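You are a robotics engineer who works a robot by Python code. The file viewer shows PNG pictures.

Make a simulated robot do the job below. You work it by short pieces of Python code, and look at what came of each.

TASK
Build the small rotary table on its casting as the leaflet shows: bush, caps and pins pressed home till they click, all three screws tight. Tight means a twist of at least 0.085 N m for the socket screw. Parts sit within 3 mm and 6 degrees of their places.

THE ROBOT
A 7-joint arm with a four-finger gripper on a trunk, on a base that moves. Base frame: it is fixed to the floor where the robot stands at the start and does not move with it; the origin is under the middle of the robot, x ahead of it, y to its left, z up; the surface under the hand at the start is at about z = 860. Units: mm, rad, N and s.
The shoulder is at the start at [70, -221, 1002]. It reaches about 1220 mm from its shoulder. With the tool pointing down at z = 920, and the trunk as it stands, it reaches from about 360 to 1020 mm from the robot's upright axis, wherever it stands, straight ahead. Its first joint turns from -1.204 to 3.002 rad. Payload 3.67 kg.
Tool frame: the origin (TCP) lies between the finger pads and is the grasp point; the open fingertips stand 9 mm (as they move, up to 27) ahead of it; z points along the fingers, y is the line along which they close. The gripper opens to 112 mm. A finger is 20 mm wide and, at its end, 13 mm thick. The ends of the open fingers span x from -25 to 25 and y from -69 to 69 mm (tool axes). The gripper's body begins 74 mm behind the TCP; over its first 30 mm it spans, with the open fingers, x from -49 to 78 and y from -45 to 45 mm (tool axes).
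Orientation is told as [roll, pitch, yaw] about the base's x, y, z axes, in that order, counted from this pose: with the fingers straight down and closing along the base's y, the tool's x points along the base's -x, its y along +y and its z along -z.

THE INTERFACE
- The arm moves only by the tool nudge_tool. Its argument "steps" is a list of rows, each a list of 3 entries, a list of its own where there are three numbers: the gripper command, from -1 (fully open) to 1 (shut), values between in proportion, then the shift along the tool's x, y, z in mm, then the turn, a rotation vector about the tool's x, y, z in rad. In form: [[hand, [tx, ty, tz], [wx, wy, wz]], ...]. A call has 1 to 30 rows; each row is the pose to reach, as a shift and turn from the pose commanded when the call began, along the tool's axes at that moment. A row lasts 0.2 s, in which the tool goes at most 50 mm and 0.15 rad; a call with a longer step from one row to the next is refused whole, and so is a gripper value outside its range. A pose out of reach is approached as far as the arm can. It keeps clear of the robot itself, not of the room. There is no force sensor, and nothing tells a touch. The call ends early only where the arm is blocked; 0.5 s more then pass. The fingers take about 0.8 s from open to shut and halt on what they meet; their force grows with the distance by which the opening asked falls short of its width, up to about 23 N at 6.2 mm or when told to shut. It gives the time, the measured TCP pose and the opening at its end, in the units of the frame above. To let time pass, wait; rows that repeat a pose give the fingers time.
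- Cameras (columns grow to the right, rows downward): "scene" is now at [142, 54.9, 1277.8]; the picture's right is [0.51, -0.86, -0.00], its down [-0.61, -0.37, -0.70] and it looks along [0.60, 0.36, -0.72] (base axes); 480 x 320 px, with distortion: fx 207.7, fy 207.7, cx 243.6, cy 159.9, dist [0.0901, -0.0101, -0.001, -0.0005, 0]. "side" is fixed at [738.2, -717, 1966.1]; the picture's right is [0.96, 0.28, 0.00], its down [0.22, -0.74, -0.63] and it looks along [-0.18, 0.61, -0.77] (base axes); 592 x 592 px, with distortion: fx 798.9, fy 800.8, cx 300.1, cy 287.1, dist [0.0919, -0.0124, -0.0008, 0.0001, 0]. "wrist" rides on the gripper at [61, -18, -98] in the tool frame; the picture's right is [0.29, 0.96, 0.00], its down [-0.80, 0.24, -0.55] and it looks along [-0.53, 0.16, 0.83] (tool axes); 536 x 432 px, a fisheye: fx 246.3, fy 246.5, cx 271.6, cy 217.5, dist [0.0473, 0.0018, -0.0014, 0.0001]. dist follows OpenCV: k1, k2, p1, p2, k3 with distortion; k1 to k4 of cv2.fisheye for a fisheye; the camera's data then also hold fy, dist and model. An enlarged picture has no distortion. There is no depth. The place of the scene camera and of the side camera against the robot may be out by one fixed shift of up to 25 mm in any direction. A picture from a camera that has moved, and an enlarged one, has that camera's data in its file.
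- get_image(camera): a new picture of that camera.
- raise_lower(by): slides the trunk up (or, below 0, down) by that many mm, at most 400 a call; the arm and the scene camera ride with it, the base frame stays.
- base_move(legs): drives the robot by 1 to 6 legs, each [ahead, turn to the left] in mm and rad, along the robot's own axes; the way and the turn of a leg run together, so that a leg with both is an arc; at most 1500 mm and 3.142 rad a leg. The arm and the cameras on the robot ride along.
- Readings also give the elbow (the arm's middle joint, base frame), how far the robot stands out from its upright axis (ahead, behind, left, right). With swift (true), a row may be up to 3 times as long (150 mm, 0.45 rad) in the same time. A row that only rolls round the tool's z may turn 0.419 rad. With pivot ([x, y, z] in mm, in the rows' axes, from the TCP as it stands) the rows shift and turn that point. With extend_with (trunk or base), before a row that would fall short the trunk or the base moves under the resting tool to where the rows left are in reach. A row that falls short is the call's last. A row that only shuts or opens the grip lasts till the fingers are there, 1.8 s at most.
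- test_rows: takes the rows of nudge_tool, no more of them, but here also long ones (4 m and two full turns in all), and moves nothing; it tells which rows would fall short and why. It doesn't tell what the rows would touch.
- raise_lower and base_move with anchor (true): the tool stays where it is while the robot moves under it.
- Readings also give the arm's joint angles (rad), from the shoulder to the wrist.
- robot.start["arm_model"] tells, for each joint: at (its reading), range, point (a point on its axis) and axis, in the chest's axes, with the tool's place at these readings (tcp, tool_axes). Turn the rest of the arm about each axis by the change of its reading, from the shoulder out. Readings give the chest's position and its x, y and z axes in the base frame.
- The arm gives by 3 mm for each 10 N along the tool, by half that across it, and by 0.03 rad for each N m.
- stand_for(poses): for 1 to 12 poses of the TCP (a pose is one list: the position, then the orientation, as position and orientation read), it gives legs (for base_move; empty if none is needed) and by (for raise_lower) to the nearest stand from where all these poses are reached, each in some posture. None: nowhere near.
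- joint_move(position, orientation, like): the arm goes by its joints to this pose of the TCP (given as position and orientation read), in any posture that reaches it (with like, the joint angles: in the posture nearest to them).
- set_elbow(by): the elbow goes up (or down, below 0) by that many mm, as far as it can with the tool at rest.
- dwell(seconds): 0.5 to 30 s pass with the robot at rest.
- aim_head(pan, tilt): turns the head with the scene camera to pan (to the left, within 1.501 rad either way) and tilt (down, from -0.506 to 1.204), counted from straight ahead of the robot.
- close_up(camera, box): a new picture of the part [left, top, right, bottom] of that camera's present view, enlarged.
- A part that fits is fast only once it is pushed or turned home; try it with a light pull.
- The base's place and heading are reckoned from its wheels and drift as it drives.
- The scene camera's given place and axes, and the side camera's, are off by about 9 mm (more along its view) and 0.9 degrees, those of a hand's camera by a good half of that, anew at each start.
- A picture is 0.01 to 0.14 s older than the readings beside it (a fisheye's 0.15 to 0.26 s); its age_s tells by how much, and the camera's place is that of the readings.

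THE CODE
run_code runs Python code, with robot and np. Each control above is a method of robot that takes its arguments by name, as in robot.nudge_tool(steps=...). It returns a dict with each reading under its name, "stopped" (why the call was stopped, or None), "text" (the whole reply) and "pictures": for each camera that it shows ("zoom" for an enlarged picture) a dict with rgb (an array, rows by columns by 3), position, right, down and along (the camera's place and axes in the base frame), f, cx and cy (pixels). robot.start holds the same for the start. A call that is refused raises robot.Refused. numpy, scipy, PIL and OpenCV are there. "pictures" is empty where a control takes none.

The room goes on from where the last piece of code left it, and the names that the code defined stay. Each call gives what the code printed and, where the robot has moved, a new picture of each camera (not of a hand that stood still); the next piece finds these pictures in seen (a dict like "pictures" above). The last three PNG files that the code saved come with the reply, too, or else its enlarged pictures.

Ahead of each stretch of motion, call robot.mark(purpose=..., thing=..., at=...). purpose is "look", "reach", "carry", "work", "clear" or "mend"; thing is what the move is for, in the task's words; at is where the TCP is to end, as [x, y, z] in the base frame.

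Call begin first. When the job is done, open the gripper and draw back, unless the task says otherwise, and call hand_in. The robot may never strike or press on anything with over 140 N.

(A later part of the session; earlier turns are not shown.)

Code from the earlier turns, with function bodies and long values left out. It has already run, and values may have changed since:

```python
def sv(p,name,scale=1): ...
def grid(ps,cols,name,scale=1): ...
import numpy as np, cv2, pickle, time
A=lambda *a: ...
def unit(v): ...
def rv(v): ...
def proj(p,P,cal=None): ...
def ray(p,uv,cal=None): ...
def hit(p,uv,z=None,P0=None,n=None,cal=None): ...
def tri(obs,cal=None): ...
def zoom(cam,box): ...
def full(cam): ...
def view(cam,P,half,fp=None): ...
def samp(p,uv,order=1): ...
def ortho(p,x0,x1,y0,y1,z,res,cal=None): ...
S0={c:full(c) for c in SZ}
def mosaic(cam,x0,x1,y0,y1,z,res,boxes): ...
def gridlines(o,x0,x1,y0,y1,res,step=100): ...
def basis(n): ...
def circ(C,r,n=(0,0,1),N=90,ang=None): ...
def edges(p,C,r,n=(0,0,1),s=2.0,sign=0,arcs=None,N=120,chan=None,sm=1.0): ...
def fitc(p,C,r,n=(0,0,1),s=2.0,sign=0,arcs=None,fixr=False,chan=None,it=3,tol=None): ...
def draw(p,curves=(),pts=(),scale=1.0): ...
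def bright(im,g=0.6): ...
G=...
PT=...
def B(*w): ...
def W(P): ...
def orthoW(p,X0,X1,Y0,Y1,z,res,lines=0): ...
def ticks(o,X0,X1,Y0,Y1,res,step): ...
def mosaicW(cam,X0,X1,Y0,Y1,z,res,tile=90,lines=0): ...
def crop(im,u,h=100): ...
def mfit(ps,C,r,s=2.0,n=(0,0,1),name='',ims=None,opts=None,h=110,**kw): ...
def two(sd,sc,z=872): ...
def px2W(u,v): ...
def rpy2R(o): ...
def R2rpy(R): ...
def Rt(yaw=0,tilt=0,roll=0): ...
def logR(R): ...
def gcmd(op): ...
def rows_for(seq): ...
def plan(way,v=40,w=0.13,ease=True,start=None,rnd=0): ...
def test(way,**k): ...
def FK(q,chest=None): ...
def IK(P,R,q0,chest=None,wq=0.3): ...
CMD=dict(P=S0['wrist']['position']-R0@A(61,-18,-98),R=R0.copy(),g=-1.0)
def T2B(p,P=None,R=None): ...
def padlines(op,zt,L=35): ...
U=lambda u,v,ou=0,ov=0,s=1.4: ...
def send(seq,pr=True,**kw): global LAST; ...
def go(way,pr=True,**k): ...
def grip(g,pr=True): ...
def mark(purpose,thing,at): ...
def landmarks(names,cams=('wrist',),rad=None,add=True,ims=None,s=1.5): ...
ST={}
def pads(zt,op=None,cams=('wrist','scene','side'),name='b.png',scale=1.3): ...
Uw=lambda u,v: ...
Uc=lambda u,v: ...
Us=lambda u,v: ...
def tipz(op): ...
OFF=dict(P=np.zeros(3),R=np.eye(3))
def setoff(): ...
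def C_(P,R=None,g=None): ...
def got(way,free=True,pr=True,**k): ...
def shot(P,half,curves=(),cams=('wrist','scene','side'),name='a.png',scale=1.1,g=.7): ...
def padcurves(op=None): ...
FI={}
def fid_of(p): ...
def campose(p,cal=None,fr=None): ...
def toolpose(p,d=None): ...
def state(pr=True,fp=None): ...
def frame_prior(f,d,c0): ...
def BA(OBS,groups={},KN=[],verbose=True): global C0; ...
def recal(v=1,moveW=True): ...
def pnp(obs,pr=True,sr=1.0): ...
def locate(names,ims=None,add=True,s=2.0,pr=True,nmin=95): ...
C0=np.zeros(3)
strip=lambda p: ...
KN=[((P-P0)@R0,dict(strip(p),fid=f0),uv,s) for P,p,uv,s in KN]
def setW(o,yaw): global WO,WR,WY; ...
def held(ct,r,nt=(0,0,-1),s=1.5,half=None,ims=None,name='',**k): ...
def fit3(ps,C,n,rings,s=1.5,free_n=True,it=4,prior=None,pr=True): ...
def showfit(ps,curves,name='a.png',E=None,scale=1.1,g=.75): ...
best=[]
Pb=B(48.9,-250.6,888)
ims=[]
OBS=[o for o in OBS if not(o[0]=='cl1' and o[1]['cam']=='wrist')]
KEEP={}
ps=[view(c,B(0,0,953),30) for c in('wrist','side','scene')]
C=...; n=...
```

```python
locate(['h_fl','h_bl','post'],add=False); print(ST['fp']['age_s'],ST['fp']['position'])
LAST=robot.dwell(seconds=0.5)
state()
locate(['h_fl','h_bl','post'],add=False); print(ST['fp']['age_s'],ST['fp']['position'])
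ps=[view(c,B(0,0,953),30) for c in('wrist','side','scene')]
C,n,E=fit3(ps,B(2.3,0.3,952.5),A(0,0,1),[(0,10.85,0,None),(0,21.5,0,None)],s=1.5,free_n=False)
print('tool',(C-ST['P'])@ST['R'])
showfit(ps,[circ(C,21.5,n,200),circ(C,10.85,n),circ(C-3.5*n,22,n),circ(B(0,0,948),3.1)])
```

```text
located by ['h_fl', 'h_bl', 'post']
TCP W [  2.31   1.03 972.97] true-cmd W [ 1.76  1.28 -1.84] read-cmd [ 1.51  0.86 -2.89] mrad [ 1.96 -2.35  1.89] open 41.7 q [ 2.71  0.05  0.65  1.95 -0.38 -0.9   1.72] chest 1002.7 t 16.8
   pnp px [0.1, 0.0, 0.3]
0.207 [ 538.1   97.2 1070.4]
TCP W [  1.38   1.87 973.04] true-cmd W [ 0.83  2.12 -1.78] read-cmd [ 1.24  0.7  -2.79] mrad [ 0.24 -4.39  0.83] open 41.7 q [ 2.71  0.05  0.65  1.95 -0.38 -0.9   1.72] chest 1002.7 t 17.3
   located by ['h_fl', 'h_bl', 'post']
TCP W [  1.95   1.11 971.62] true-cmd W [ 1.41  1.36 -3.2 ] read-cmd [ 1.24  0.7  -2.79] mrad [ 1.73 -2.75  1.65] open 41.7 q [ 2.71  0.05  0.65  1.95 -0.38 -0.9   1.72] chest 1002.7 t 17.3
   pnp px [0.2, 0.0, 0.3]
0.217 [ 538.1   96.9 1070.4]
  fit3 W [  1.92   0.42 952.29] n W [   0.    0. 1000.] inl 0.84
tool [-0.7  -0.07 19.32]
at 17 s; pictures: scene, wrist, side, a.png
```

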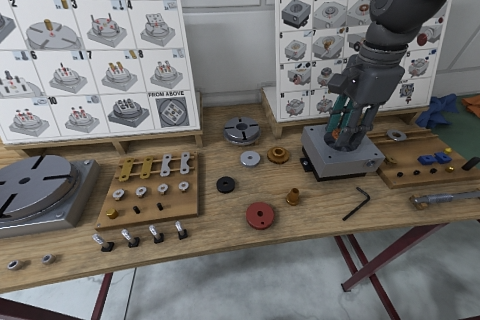

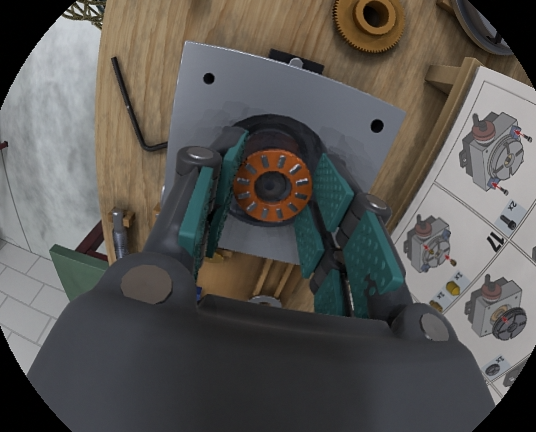

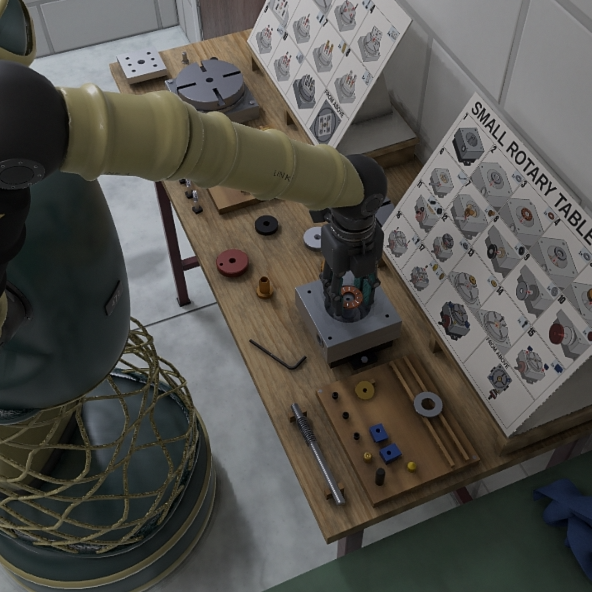

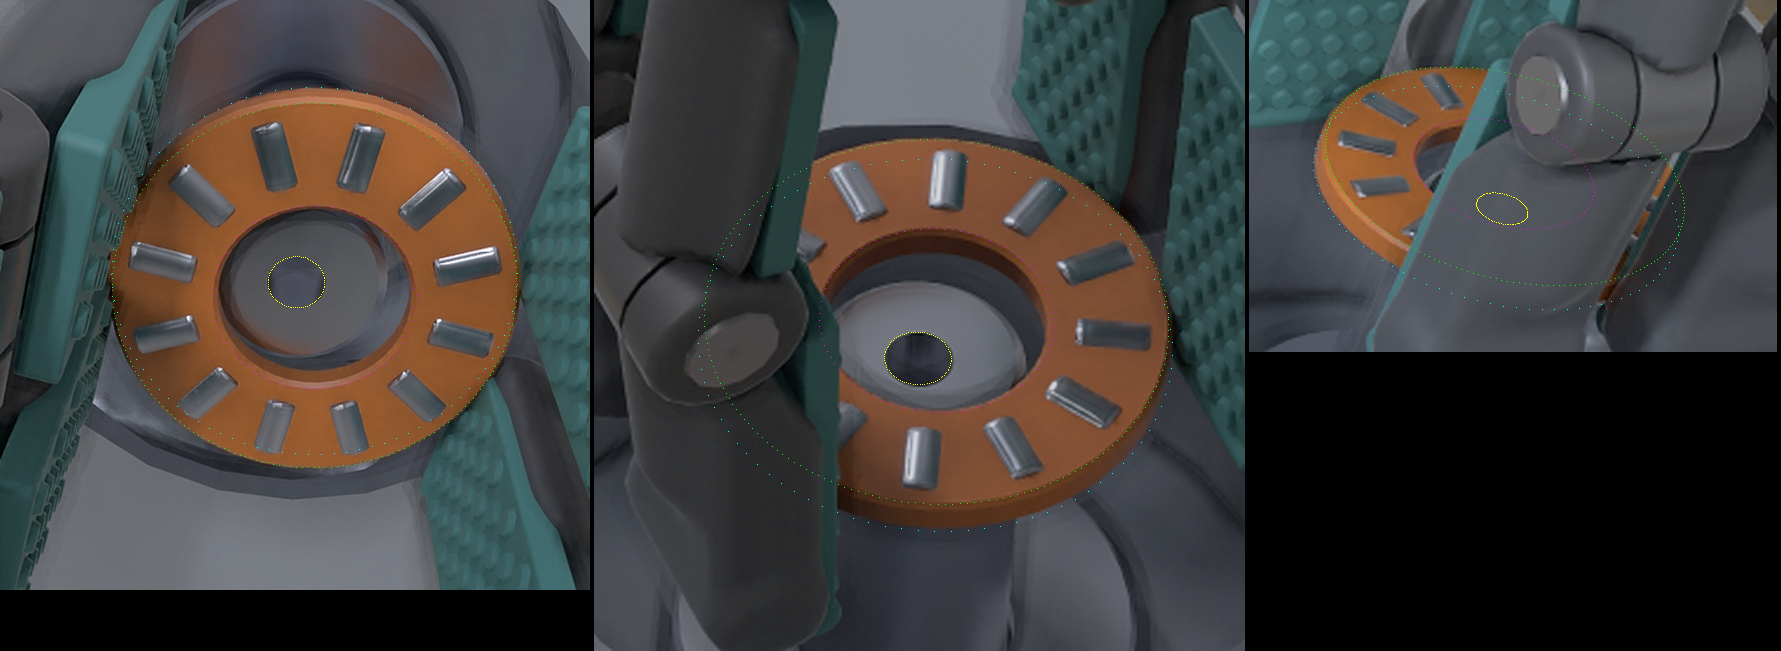

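```python
lib9=r'''
def plan(way,v=40,w=0.13,ease=True,start=None,rnd=0,tail=True,hold=1):
    P,R,g=start or (CMD['P'],CMD['R'],CMD['g']); K=[(P,R,g)]
    for q in way:
        q=list(q)+[None]*(3-len(q)); K.append(tuple(K[-1][i] if q[i] is None else q[i] for i in range(3)))
    D=[K[0]]
    for a,b in zip(K,K[1:]):
        dr=logR(a[1].T@b[1]); n=max(int(np.ceil(max(np.linalg.norm(b[0]-a[0])/1.0,np.linalg.norm(dr)/0.004,abs(b[2]-a[2])/0.02))),1)
        for s in np.arange(1,n+1)/n: D.append((a[0]+s*(b[0]-a[0]),a[1]@rv(s*dr),a[2]+s*(b[2]-a[2])))
    Ps=np.array([d[0] for d in D])
    if rnd and len(Ps)>5:
        n=len(Ps); Q=Ps.copy(); cs=np.vstack([np.zeros(3),np.cumsum(Ps,0)])
        for i in range(n):
            h=int(min(rnd,i,n-1-i)); Q[i]=(cs[i+h+1]-cs[i-h])/(2*h+1)
        Ps=Q
    c=np.r_[0,np.cumsum([max(np.linalg.norm(Ps[i+1]-Ps[i])/v,np.linalg.norm(logR(D[i][1].T@D[i+1][1]))/w,abs(D[i+1][2]-D[i][2])/0.5,1e-9) for i in range(len(D)-1)])]
    T=c[-1]; end=[x for x in (1.0/v,3.5/v,9/v,18/v,30/v) if x<0.8] if tail else []
    beg=[x for x in (10/v,25/v) if x<0.8] if ease else []
    sp=[]; b=[]; e=[]
    while sum(b)+sum(e)<T-1e-9:
        nb=beg[len(b)] if len(b)<len(beg) else 1.; ne=end[len(e)] if len(e)<len(end) else 1.
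        (e.append(ne) if ne<=nb else b.append(nb))
    sp=np.array(b+e[::-1] or [1.]); out=[]
    for s in np.cumsum(sp)/sp.sum()*T:
        i=min(max(np.searchsorted(c,s)-1,0),len(D)-2); f=np.clip((s-c[i])/(c[i+1]-c[i]),0,1)
        out.append((Ps[i]+f*(Ps[i+1]-Ps[i]),D[i][1]@rv(f*logR(D[i][1].T@D[i+1][1])),D[i][2]+f*(D[i+1][2]-D[i][2])))
    out[-1]=K[-1]
    return out+[K[-1]]*hold
def nomoff(): OFF.update(P=WR@A(-0.1,0.6,-0.9),R=np.eye(3))
def got(way,free=False,pr=True,**k):
    r=go([C_(*q) for q in way],pr,**k)
    if free: setoff()
    return r
'''
open('lib9.py','w').write(lib9); exec(lib9)
OBS=[o for o in OBS if not(o[1]['cam']=='wrist' and FI[fid_of(o[1])]['t']==16.8)]
nomoff()
got([(B(0.03,0.69,972.6),Rt(-90))],v=2)
locate(['h_fl','h_bl','post'])
ct=A(-0.7,-0.07,19.32); print('ring',W(T2B(ct,ST['P'],ST['R'])))
ps=[view(c,B(0,0,953),30) for c in('wrist','side')]
C=T2B(ct,ST['P'],ST['R']); showfit(ps,[circ(C,21.5,n,200),circ(C,10.85,n),circ(B(0,0,948),3.1)],scale=.8)
```

```text
TCP W [  0.29   1.23 971.77] true-cmd W [ 0.16  1.14 -1.73] read-cmd [ 1.31  0.25 -1.97] mrad [-1.22 -4.04 -0.91] open 41.7 q [ 2.71  0.05  0.65  1.95 -0.38 -0.9   1.72] chest 1002.7 t 18.3
   located by ['h_fl', 'h_bl', 'post']
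TCP W [  0.99   1.05 971.41] true-cmd W [ 0.86  0.96 -2.09] read-cmd [ 1.31  0.25 -1.97] mrad [ 0.73 -2.91 -0.07] open 41.7 q [ 2.71  0.05  0.65  1.95 -0.38 -0.9   1.72] chest 1002.7 t 18.3
   pnp px [0.1, 0.0, 0.2]
ring [  0.98   0.37 952.09]
at 18 s; pictures: scene, wrist, side, a.png
```

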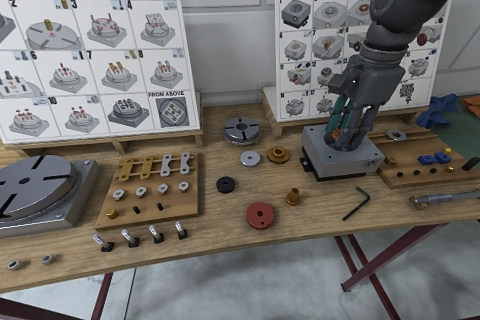

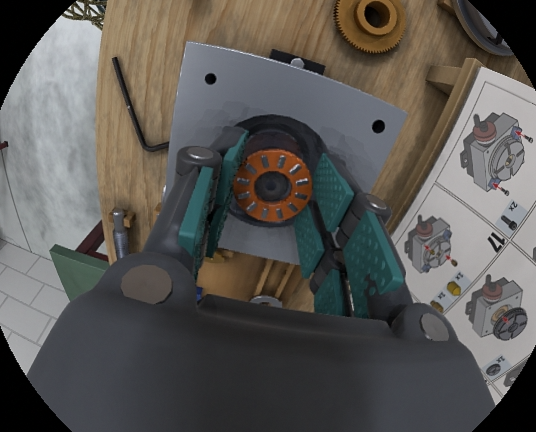

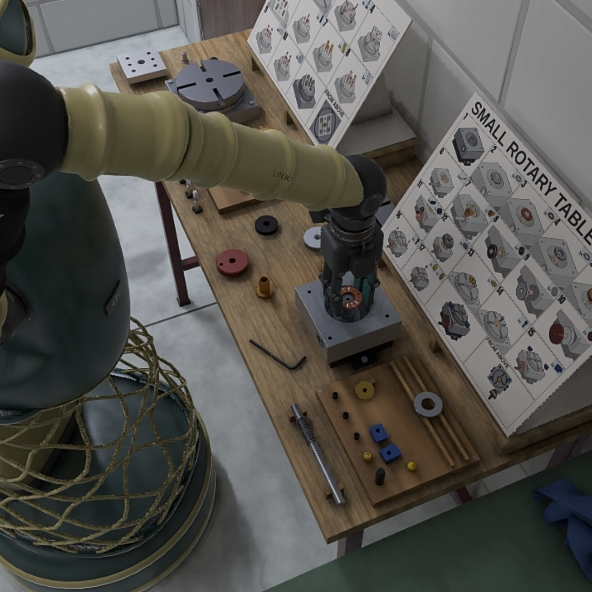

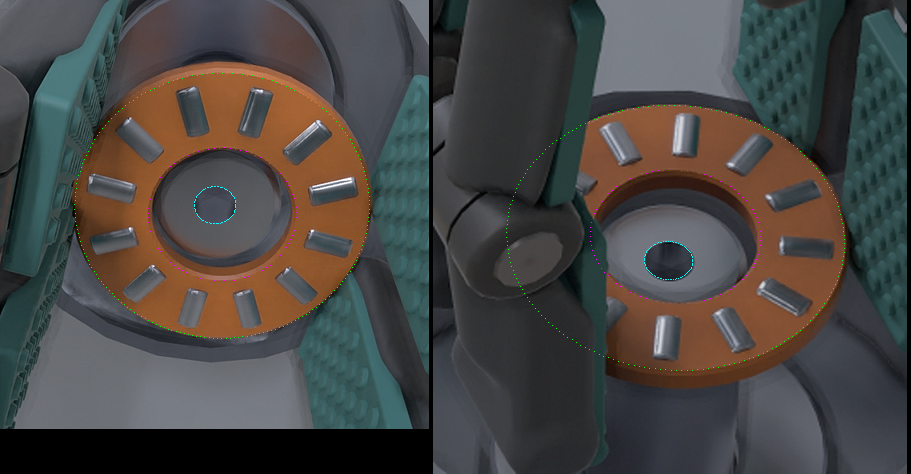

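```python
OFF['P']=WR@A(0.4,0.7,-0.9)
got([(B(0.03,0.69,970.8),Rt(-88)),(B(-0.15,0.68,964.3),Rt(-76))],v=1.6,w=.05)
locate(['h_fl','h_bl','post']); FI[ST['fid']]['free']=False
print('ring',W(T2B(ct,ST['P'],ST['R'])))
ps=[view(c,B(0,0,945),30) for c in('wrist','side')]
C=T2B(ct,ST['P'],ST['R']); showfit(ps,[circ(C,21.5,n,200),circ(C,10.85,n),circ(B(0,0,948),3.1)],scale=.8)
```

```text
TCP W [ -0.29  -0.08 963.15] true-cmd W [ 0.26 -0.06 -2.05] read-cmd [ 0.82  1.45 -1.17] mrad [ 2.05 -1.24 -1.46] open 41.7 q [ 2.67  0.09  0.69  1.96 -0.46 -0.92  1.55] chest 1002.6 t 19.9
   located by ['h_fl', 'h_bl', 'post']
TCP W [  0.15   0.34 963.76] true-cmd W [ 0.7   0.36 -1.44] read-cmd [ 0.82  1.45 -1.17] mrad [ 1.38 -1.11 -4.31] open 41.7 q [ 2.67  0.09  0.69  1.96 -0.46 -0.92  1.55] chest 1002.6 t 19.9
   pnp px [0.7, 0.6, 0.4]
ring [  0.27  -0.33 944.44]
at 20 s; pictures: scene, wrist, side, a.png
```

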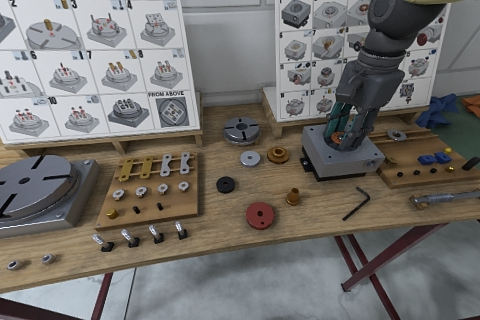

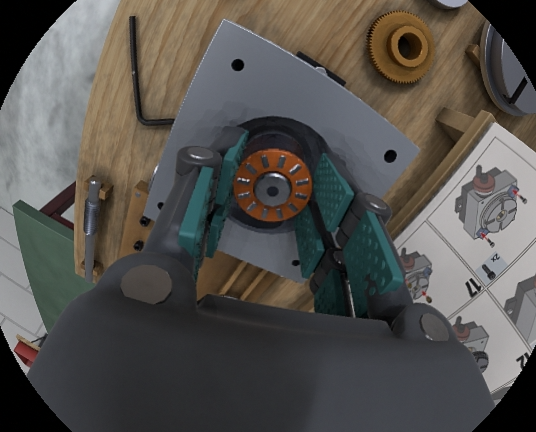

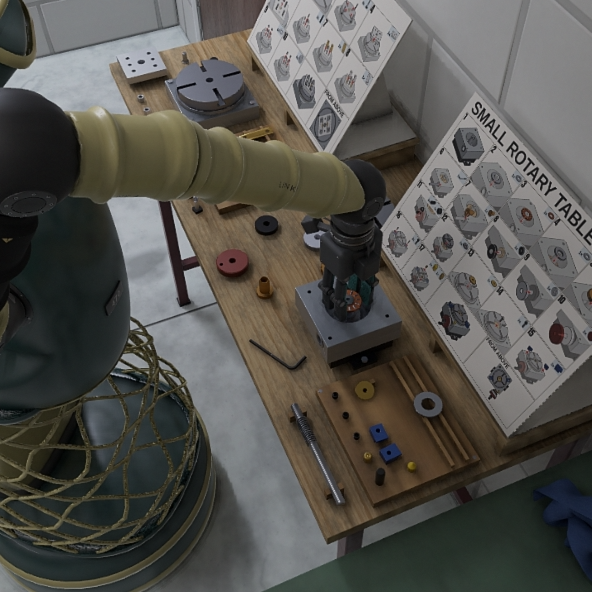

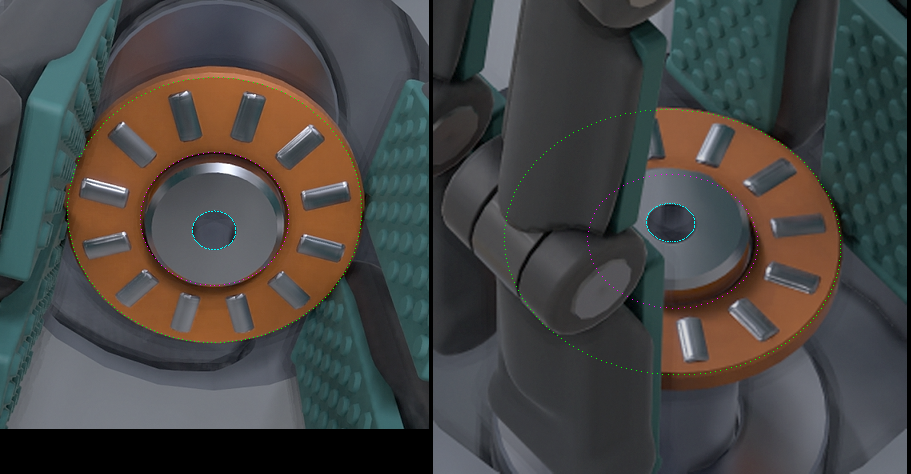

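```python
mark('clear','thrust bearing',B(0,0,964))
grip(gcmd(56),pr=False)
nomoff()
Pw=B(47.4,-190.7,888)
mark('reach','second thrust washer',B(47.4,-190.7,908.6))
got([(B(0,0,992),),(B(47.4,-170,985),Rt(-90)),(B(47.4,-190.7,945),),(B(47.4,-190.7,919),)],v=40,rnd=18)
ims=[];locate(['riv2','riv1','h_br','h_fr'],ims,nmin=85)
ps=[view(c,Pw,35) for c in('wrist','side')]
C,n,E=fit3(ps,Pw,A(0,0,1),[(0,10.85,0,None),(0,21.5,0,None)],s=2,free_n=False)
showfit(ps+[view('side',B(0,0,915),40)],[circ(C,21.5,n),circ(C,10.85,n),circ(B(0,0,906),21.5)]+padcurves(),scale=1)
```

```text
TCP W [  48.78 -191.23  920.17] true-cmd W [1.28 0.07 0.27] read-cmd [1.54 0.66 0.13] mrad [ 1.16 -0.66  0.11] open 55.5 q [ 2.49  0.15  0.49  1.71 -0.5  -0.95  1.51] chest 1002.1 t 23.4
   located by ['riv2']
TCP W [  48.24 -190.79  919.62] true-cmd W [ 0.74  0.51 -0.28] read-cmd [1.54 0.66 0.13] mrad [1.34 0.19 0.32] open 55.5 q [ 2.49  0.15  0.49  1.71 -0.5  -0.95  1.51] chest 1002.1 t 23.4
   pnp px [0.0]
  fit3 W [  47.31 -190.19  888.39] n W [   0.    0. 1000.] inl 0.75
at 23 s; pictures: scene, wrist, side, a.png
```

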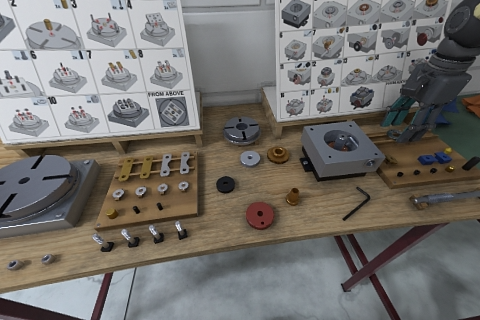

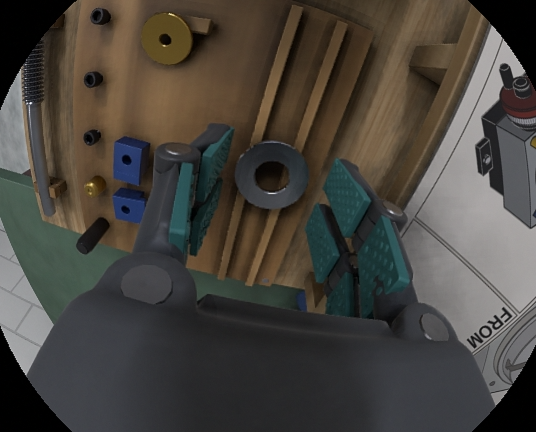

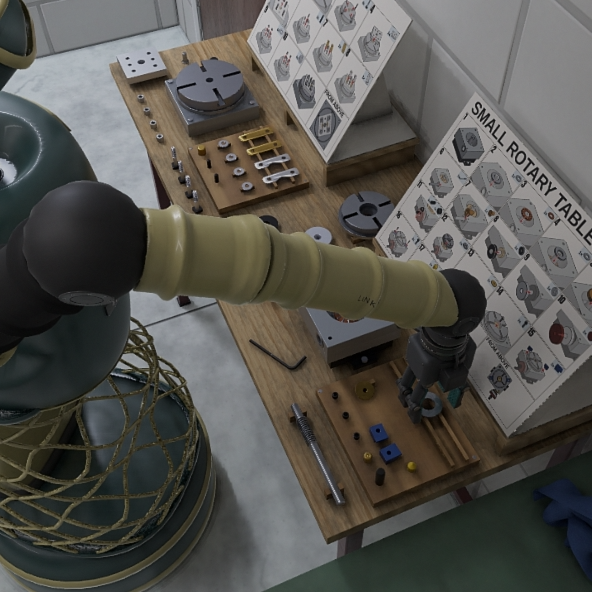

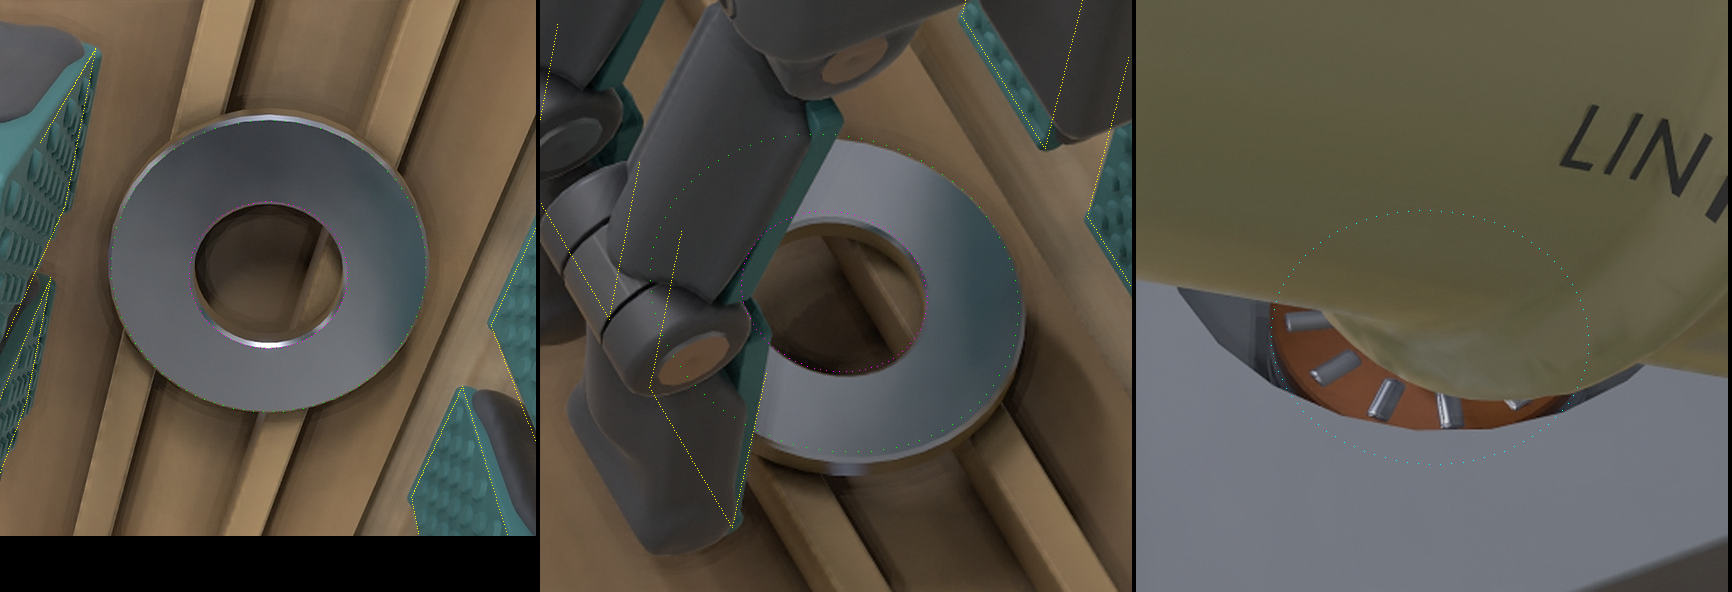

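```python
KEEP['gold']=view('wrist',B(-29,-129,884),28); KEEP['s1']=view('wrist',B(-75,-118,884),16); KEEP['s2']=view('wrist',B(-75,-156,884),18); KEEP['s3']=view('wrist',B(-75,-194,884),20)
grid([bright(KEEP[k]['rgb'],.7) for k in('gold','s1','s2','s3')],4,'b.png',.8)
OFF['P']=WR@A(0.6,0.4,-0.5)
got([(B(47.4,-190.6,908.6),Rt(-90))],v=8,pr=False,hold=0)
grip(gcmd(36))
nomoff()
mark('carry','second thrust washer',B(0,0,964))
got([(B(47.4,-188,945),),(B(40,-130,990),),(B(0,0,992),),(B(0,0,975),)],v=40,rnd=16)
locate(['h_fl','h_bl','post'])
ps=[view(c,B(0,0,953),30) for c in('wrist','side')]
C,n,E=fit3(ps,T2B([0,0,20.6],ST['P'],ST['R']),A(0,0,1),[(0,10.85,0,None),(0,21.5,0,None),(1,21.5,0,[(230,100)]),(1,10.85,0,[(230,100)])],s=1.2)
ct=(C-ST['P'])@ST['R']; print('tool',ct)
showfit(ps,[circ(C,21.5,n,200),circ(C,10.85,n),circ(C-3.5*n,22,n)],scale=1)
```

```text
TCP W [  47.92 -191.41  906.97] true-cmd W [ 1.12 -0.41 -2.13] read-cmd [ 1.97 -1.23 -1.47] mrad [0.66 0.84 1.02] open 41.4 q [ 2.48  0.16  0.49  1.71 -0.52 -0.94  1.52] chest 1002.2 t 25.3
TCP W [ -0.71   0.27 975.75] true-cmd W [-0.81  0.87 -0.15] read-cmd [ 0.06  0.32 -0.97] mrad [ 1.17  0.47 -0.42] open 41.4 q [ 2.71  0.06  0.66  1.95 -0.38 -0.92  1.72] chest 1002.7 t 27.8
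   located by ['h_fl', 'h_bl', 'post']
TCP W [ -0.34   0.62 975.38] true-cmd W [-0.44  1.22 -0.52] read-cmd [ 0.06  0.32 -0.97] mrad [1.43 0.68 0.22] open 41.4 q [ 2.71  0.06  0.66  1.95 -0.38 -0.92  1.72] chest 1002.7 t 27.8
   pnp px [0.1, 0.0, 0.1]
  fit3 W [ -0.34   0.14 955.88] n W [  6.06  -4.9  999.97] inl 0.55
tool [-0.51  0.02 19.5 ]
at 28 s; pictures: scene, wrist, side, b.png, a.png
```

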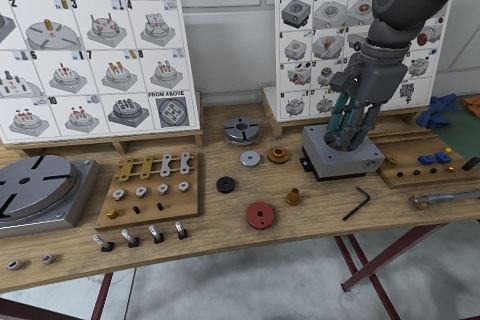

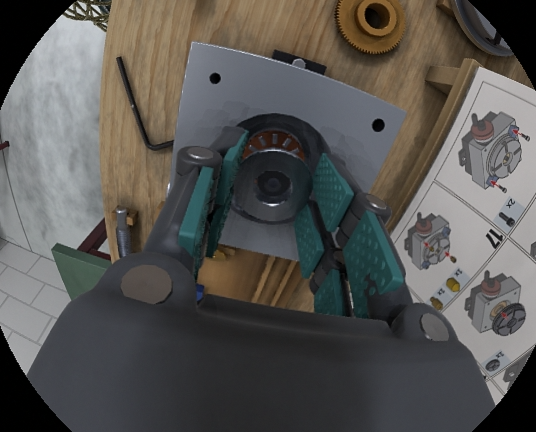

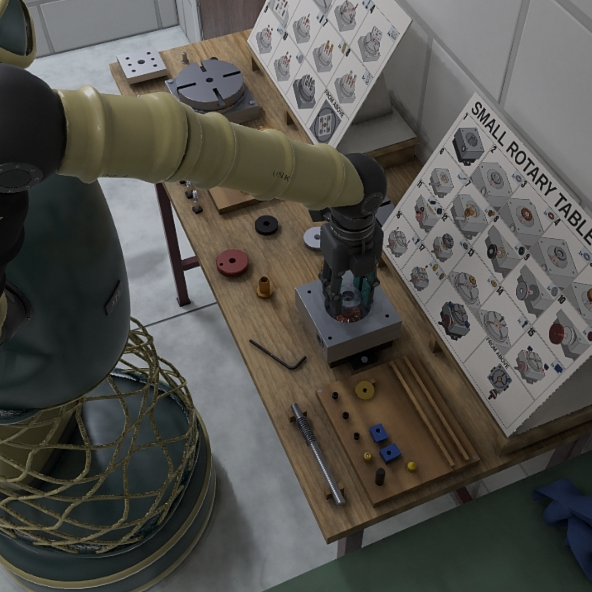

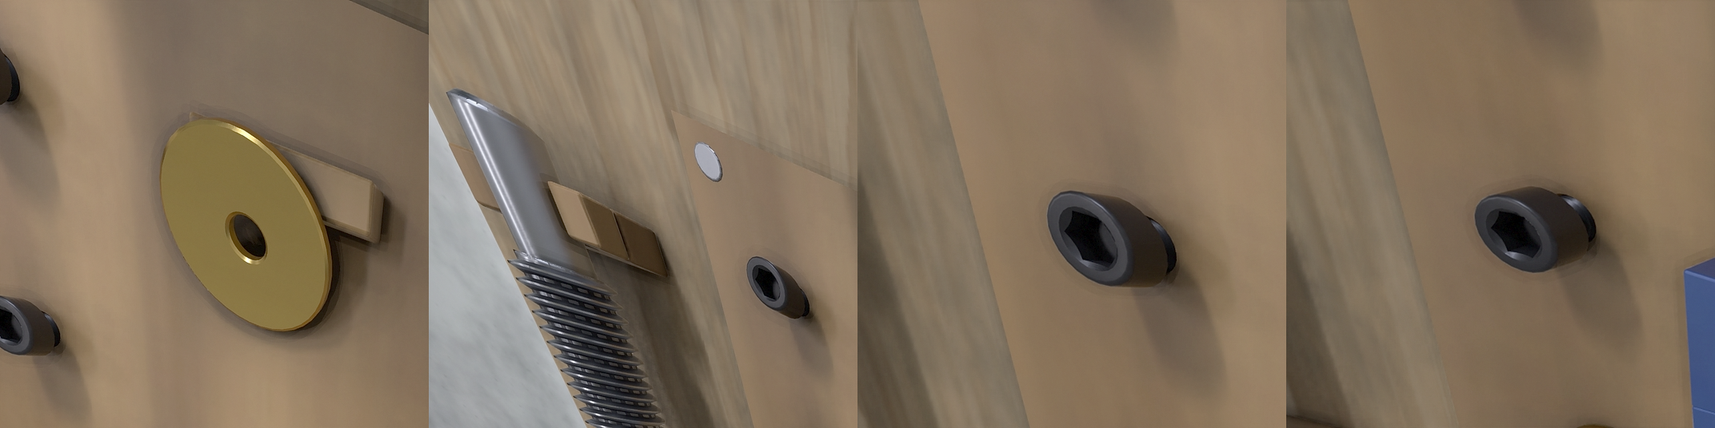

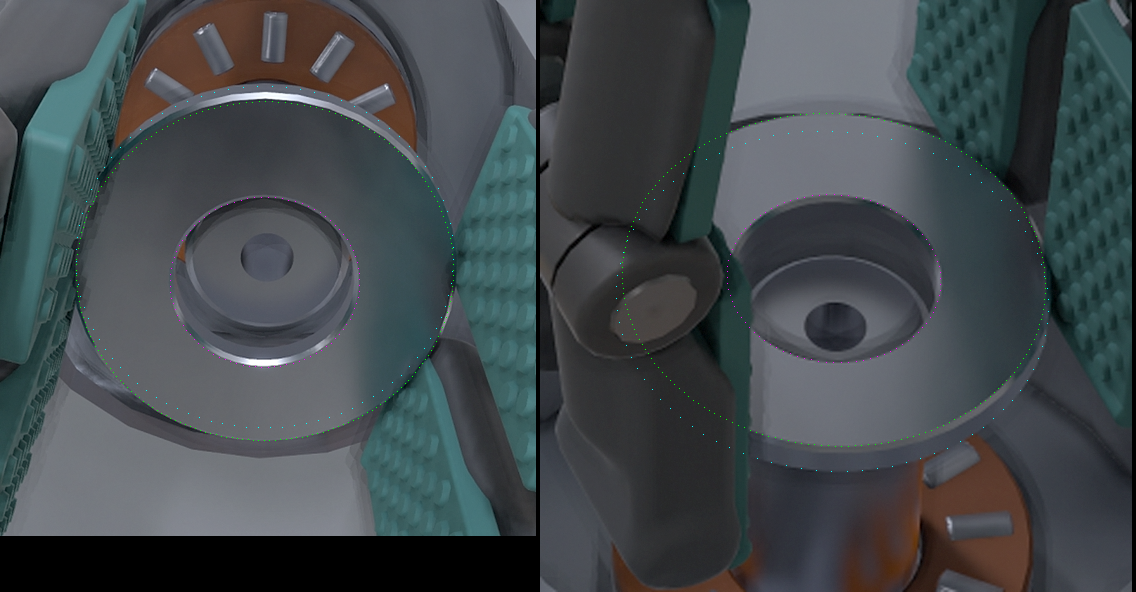

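```python
KN.append((A(0,0,19.5),dict(strip(ps[0]),fid=ST['fid']),proj(ps[0],C),1.5))
OFF['P']=WR@A(0.0,0.85,-0.9)
got([(B(0.0,0.5,971.5),Rt(-90)),(B(-0.1,0.5,964.3),Rt(-76))],v=2,w=.05)
locate(['h_fl','h_bl','post']); FI[ST['fid']]['free']=False
Cw=T2B(ct,ST['P'],ST['R']); print('ring',W(Cw))
ps=[view(c,B(0,0,945),30) for c in('wrist','side')]
ok=W(Cw)[2]<946
if ok:
    mark('clear','second thrust washer',B(0,0,964)); grip(gcmd(52)); locate(['h_fl','h_bl','post','h_br','h_fr'])
showfit(ps+[view('wrist',B(0,0,910),35)],[circ(Cw,21.5,n,200),circ(B(0,0,910),21.5)],scale=.9)
```

```text
TCP W [ -0.72  -0.38 964.11] true-cmd W [-0.62 -0.03 -1.09] read-cmd [ 1.21  0.44 -0.87] mrad [-4.89 -0.49 -1.95] open 41.4 q [ 2.67  0.1   0.7   1.96 -0.47 -0.92  1.56] chest 1002.7 t 29.7
   located by ['h_fl', 'h_bl', 'post']
TCP W [ -0.07   0.1  964.21] true-cmd W [ 0.03  0.45 -0.99] read-cmd [ 1.21  0.44 -0.87] mrad [ -3.34  -1.82 -16.23] open 41.4 q [ 2.67  0.1   0.7   1.96 -0.47 -0.92  1.56] chest 1002.7 t 29.7
   pnp px [0.9, 0.8, 0.4]
ring [  0.1   -0.46 944.72]
TCP W [ -0.64   0.24 963.98] true-cmd W [-0.54  0.59 -1.22] read-cmd [ 1.3   1.02 -1.07] mrad [-4.35 -0.61 -2.37] open 51.9 q [ 2.67  0.09  0.7   1.96 -0.47 -0.92  1.56] chest 1002.7 t 30.3
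   located by ['h_fl', 'h_bl', 'post', 'h_br']
TCP W [  0.02   0.73 963.57] true-cmd W [ 0.12  1.08 -1.63] read-cmd [ 1.3   1.02 -1.07] mrad [-2.76 -1.27 -1.98] open 51.9 q [ 2.67  0.09  0.7   1.96 -0.47 -0.92  1.56] chest 1002.7 t 30.3
   pnp px [0.3, 0.2, 0.1, 0.2]
at 30 s; pictures: scene, wrist, side, a.png
```

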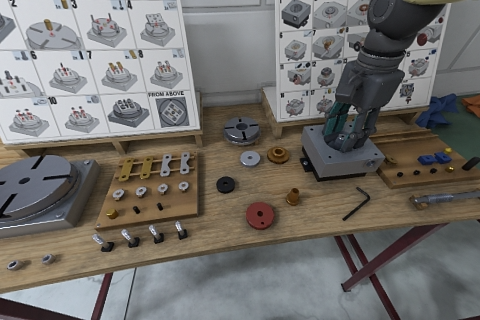

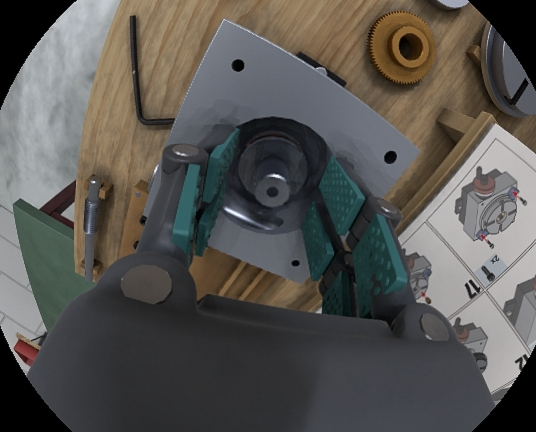

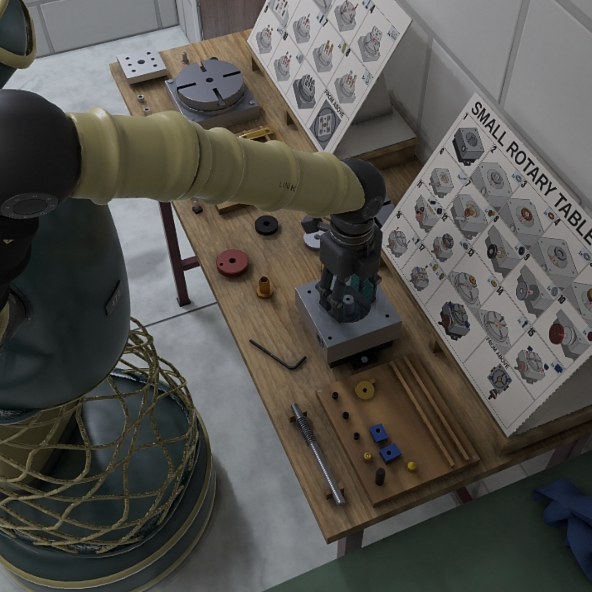

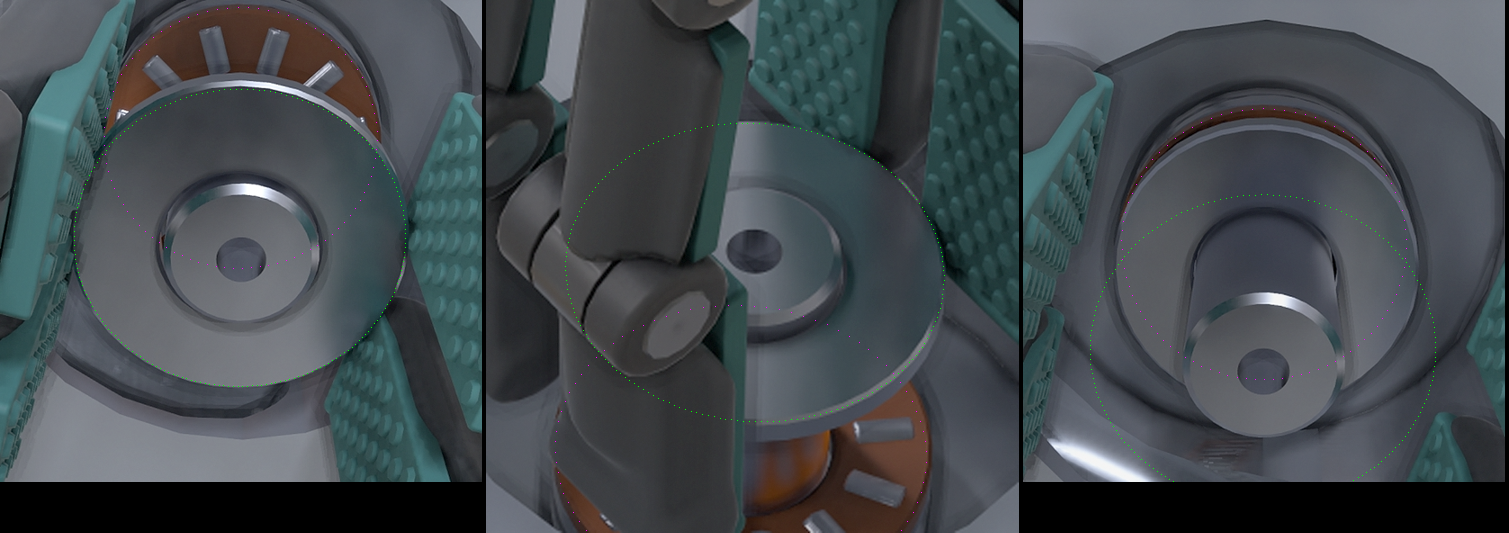

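```python
p=view('wrist',B(0,0,912),30)
C,n,E=fit3([p],B(0,0,914.5),A(0,0,1),[(0,21.5,0,[(340,200)])],s=1.2,free_n=False,prior=.3)
ims=[draw(dict(p,rgb=bright(p['rgb'],.7)),[circ(B(0,0,z),22,N=60) for z in(913.5,910.5,909.5,906.5)],scale=1.6)]
recal()
Pg=PT['table']*0+tri([(S0['side'],G['gear']['side']),(S0['scene'],G['gear']['scene'])])[0]; print('gear',W(Pg))
ps=[view(c,Pg-A(0,0,8),42) for c in('wrist','scene')]
for p in ps: ims.append(draw(dict(p,rgb=bright(p['rgb'],.7)),[circ(Pg,15.5),circ(Pg,10.4),circ(B(*W(Pg)[:2],860),31),circ(B(*W(Pg)[:2],872),31)],scale=1.1))
H=max(i.shape[0] for i in ims); sv(np.hstack([np.pad(i,((0,H-i.shape[0]),(0,4),(0,0))) for i in ims]),'a.png')
```

```text
fit3 W [  0.08   0.29 915.22] n W [   0.    0. 1000.] inl 0.55
scene [-0.65 -0.17  0.12] [ 3.3   0.32 24.47] +- [0.04 0.07 0.07] [0.73 0.53 0.77]
side [-0.39 -0.41  0.22] [7.84 8.04 7.95] +- [0.05 0.08 0.07] [1.81 1.28 1.93]
wrist [-0.1  -0.38  0.16] [-0.39  3.61 -1.12] +- [0.06 0.07 0.09] [0.23 0.22 0.43]
C0 [ 0.34  0.77 -1.02] {'cl': 888.08, 'riv': 875.34, 'top': 935.4} rms mm 0.029 worst [('h_fr', 'scene', 0.07), ('h_bl', 'wrist', 0.06), ('h_bl', 'scene', 0.06), ('h_bl', 'wrist', 0.05)]
W [591.05  59.07  -0.59] 39.40294456512265
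gear [ 43.38 128.46 878.76]
at 30 s; pictures: a.png
```

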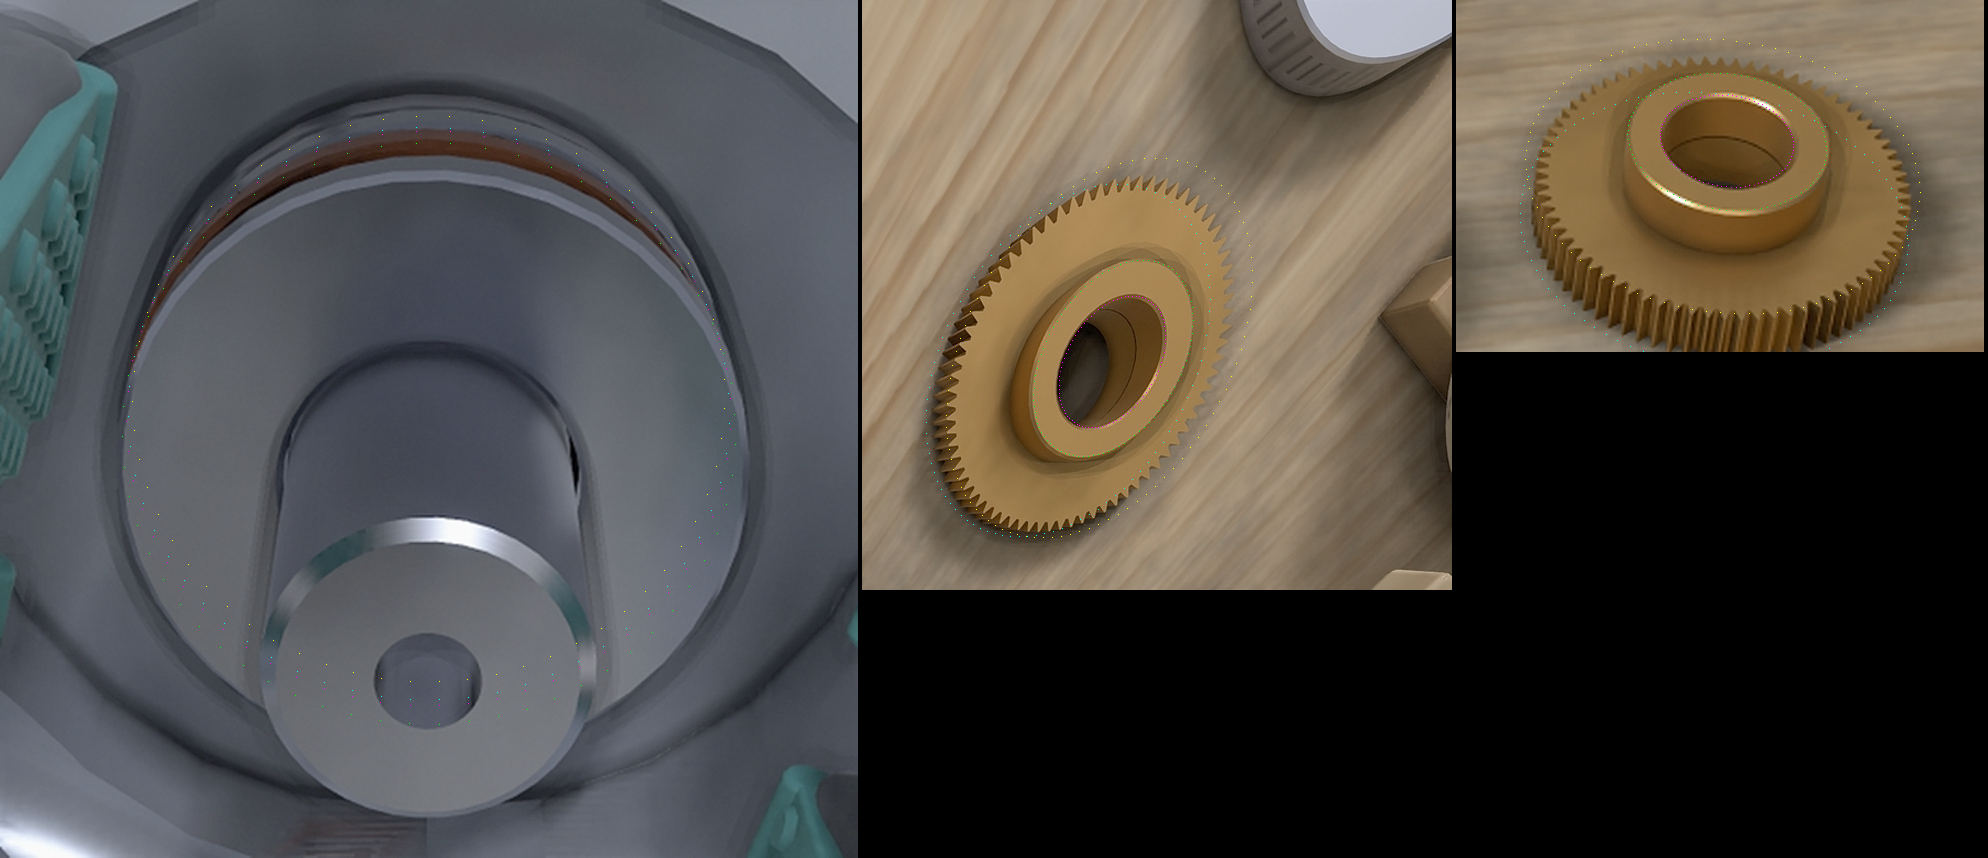

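```python
OFF.update(P=C0.copy(),R=np.eye(3))
def nomoff(): OFF.update(P=C0.copy(),R=np.eye(3))
mark('reach','worm wheel',B(43.4,128.5,900))
got([(B(0,0,990),None,gcmd(50)),(B(43.4,118,985),Rt(-20),gcmd(46)),(B(43.4,128.5,945),Rt(0)),(B(43.4,128.5,913),)],v=40,rnd=16)
ims=[];locate(['h_fl','h_bl','post','red','table'],ims,nmin=85)
Pg=B(43.4,128.5,879)
ps=[view(c,Pg,35) for c in('wrist','scene','side')]
C,n,E=fit3(ps,Pg,A(0,0,1),[(0,10.9,0,None),(0,15.5,0,None)],s=1.5,free_n=False)
showfit(ps,[circ(C,15.5,n),circ(C,10.9,n),circ(C-A(0,0,9),30,n)]+padcurves(),scale=1); grid(ims,5,'b.png')
```

```text
TCP W [ 43.99 127.47 914.2 ] true-cmd W [ 0.93 -0.26  0.18] read-cmd [ 2.04 -0.13 -0.74] mrad [ 1.08  1.7  -0.28] open 46.6 q [ 2.4   0.05  1.03  1.91 -0.79 -1.    0.68] chest 999.7 t 34.0
   located by ['h_bl']
TCP W [ 44.58 129.07 912.95] true-cmd W [ 1.52  1.34 -1.07] read-cmd [ 2.04 -0.13 -0.74] mrad [0.1  1.15 0.97] open 46.6 q [ 2.4   0.05  1.03  1.91 -0.79 -1.    0.68] chest 999.7 t 34.0
   pnp px [0.1]
  fit3 W [ 42.76 127.48 880.13] n W [   0.    0. 1000.] inl 0.64
at 34 s; pictures: scene, wrist, side, a.png, b.png
```

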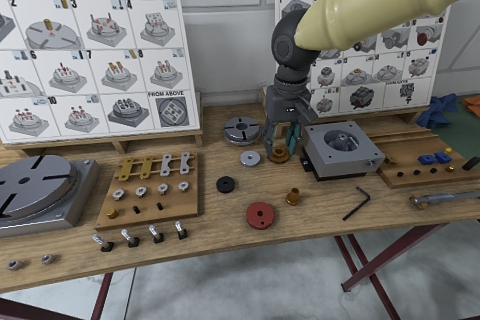

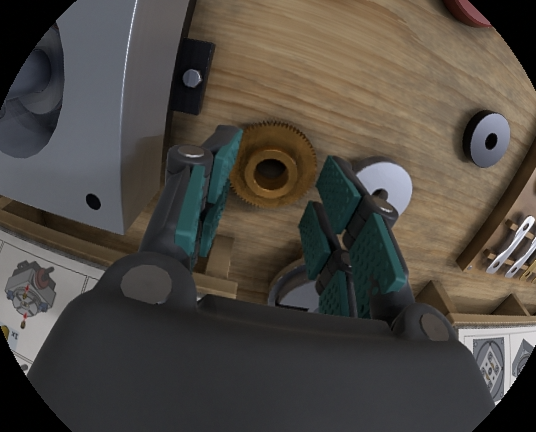

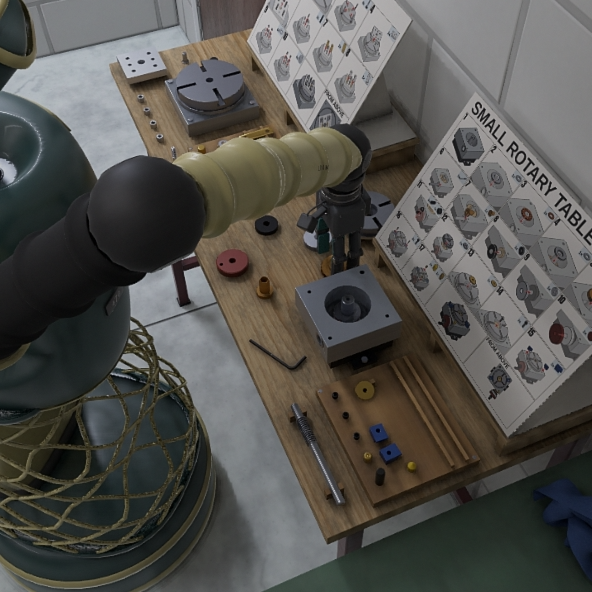

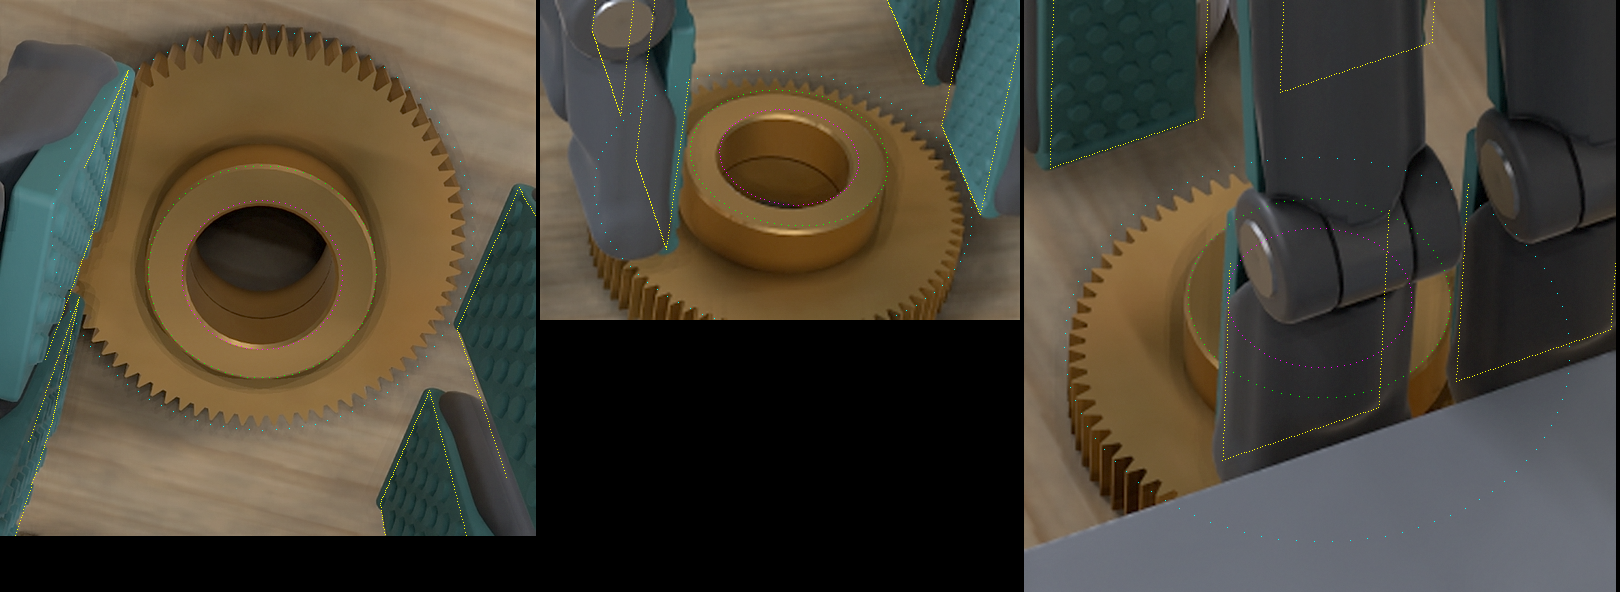

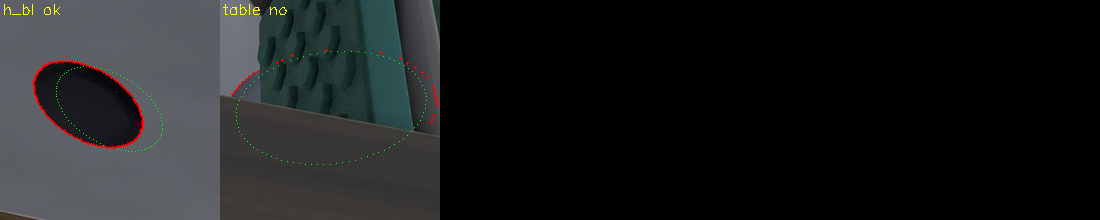

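```python
OFF['P']=WR@A(1.2,1.0,-1.0)
got([(B(43.3,127.8,900),Rt(0))],v=8,pr=False,hold=0)
grip(gcmd(24))
nomoff()
mark('carry','worm wheel',B(0,0,964))
got([(B(43.3,127.8,985),),(B(30,90,1003),),(B(0,0,1005),),(B(0,0,993),)],v=35,rnd=14)
ims=[];locate(['h_fl','h_bl','post','h_fr','h_br'],ims)
ps=[view(c,B(0,0,965),36) for c in('wrist','scene','side')]
C,n,E=fit3(ps,T2B([0,0,21],ST['P'],ST['R']),A(0,0,1),[(0,10.7,0,None),(0,15.4,0,None),(1,10.7,0,None),(1,15.4,0,None)],s=1.2)
ct=(C-ST['P'])@ST['R']; print('tool',ct)
showfit(ps,[circ(C,15.4,n),circ(C,10.7,n),circ(C-9*n,29.5,n),circ(C-19*n,29.5,n)],scale=1); grid(ims,5,'b.png')
```

```text
TCP W [ 41.72 128.29 900.38] true-cmd W [-0.38  1.49 -0.62] read-cmd [ 0.54  0.49 -0.31] mrad [-0.11  0.04 -0.74] open 29.3 q [ 2.39  0.04  1.01  1.92 -0.8  -0.98  0.69] chest 999.7 t 36.0
TCP W [  0.75  -1.35 994.07] true-cmd W [ 1.09 -0.58  0.04] read-cmd [ 0.62 -0.07  1.06] mrad [ 1.39  0.76 -2.34] open 29.3 q [ 2.46  0.31  1.    1.93 -0.8  -1.17  0.51] chest 999.6 t 38.7
   located by ['h_fl', 'h_fr']
TCP W [  0.9    0.05 993.51] true-cmd W [ 1.24  0.82 -0.51] read-cmd [ 0.62 -0.07  1.06] mrad [ 0.42  0.46 -1.39] open 29.3 q [ 2.46  0.31  1.    1.93 -0.8  -1.17  0.51] chest 999.6 t 38.7
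   pnp px [0.2, 0.2]
  fit3 W [  0.39  -0.15 972.85] n W [-23.11  -4.36 999.72] inl 0.67
tool [ 0.49 -0.21 20.66]
at 39 s; pictures: scene, wrist, side, a.png, b.png
```

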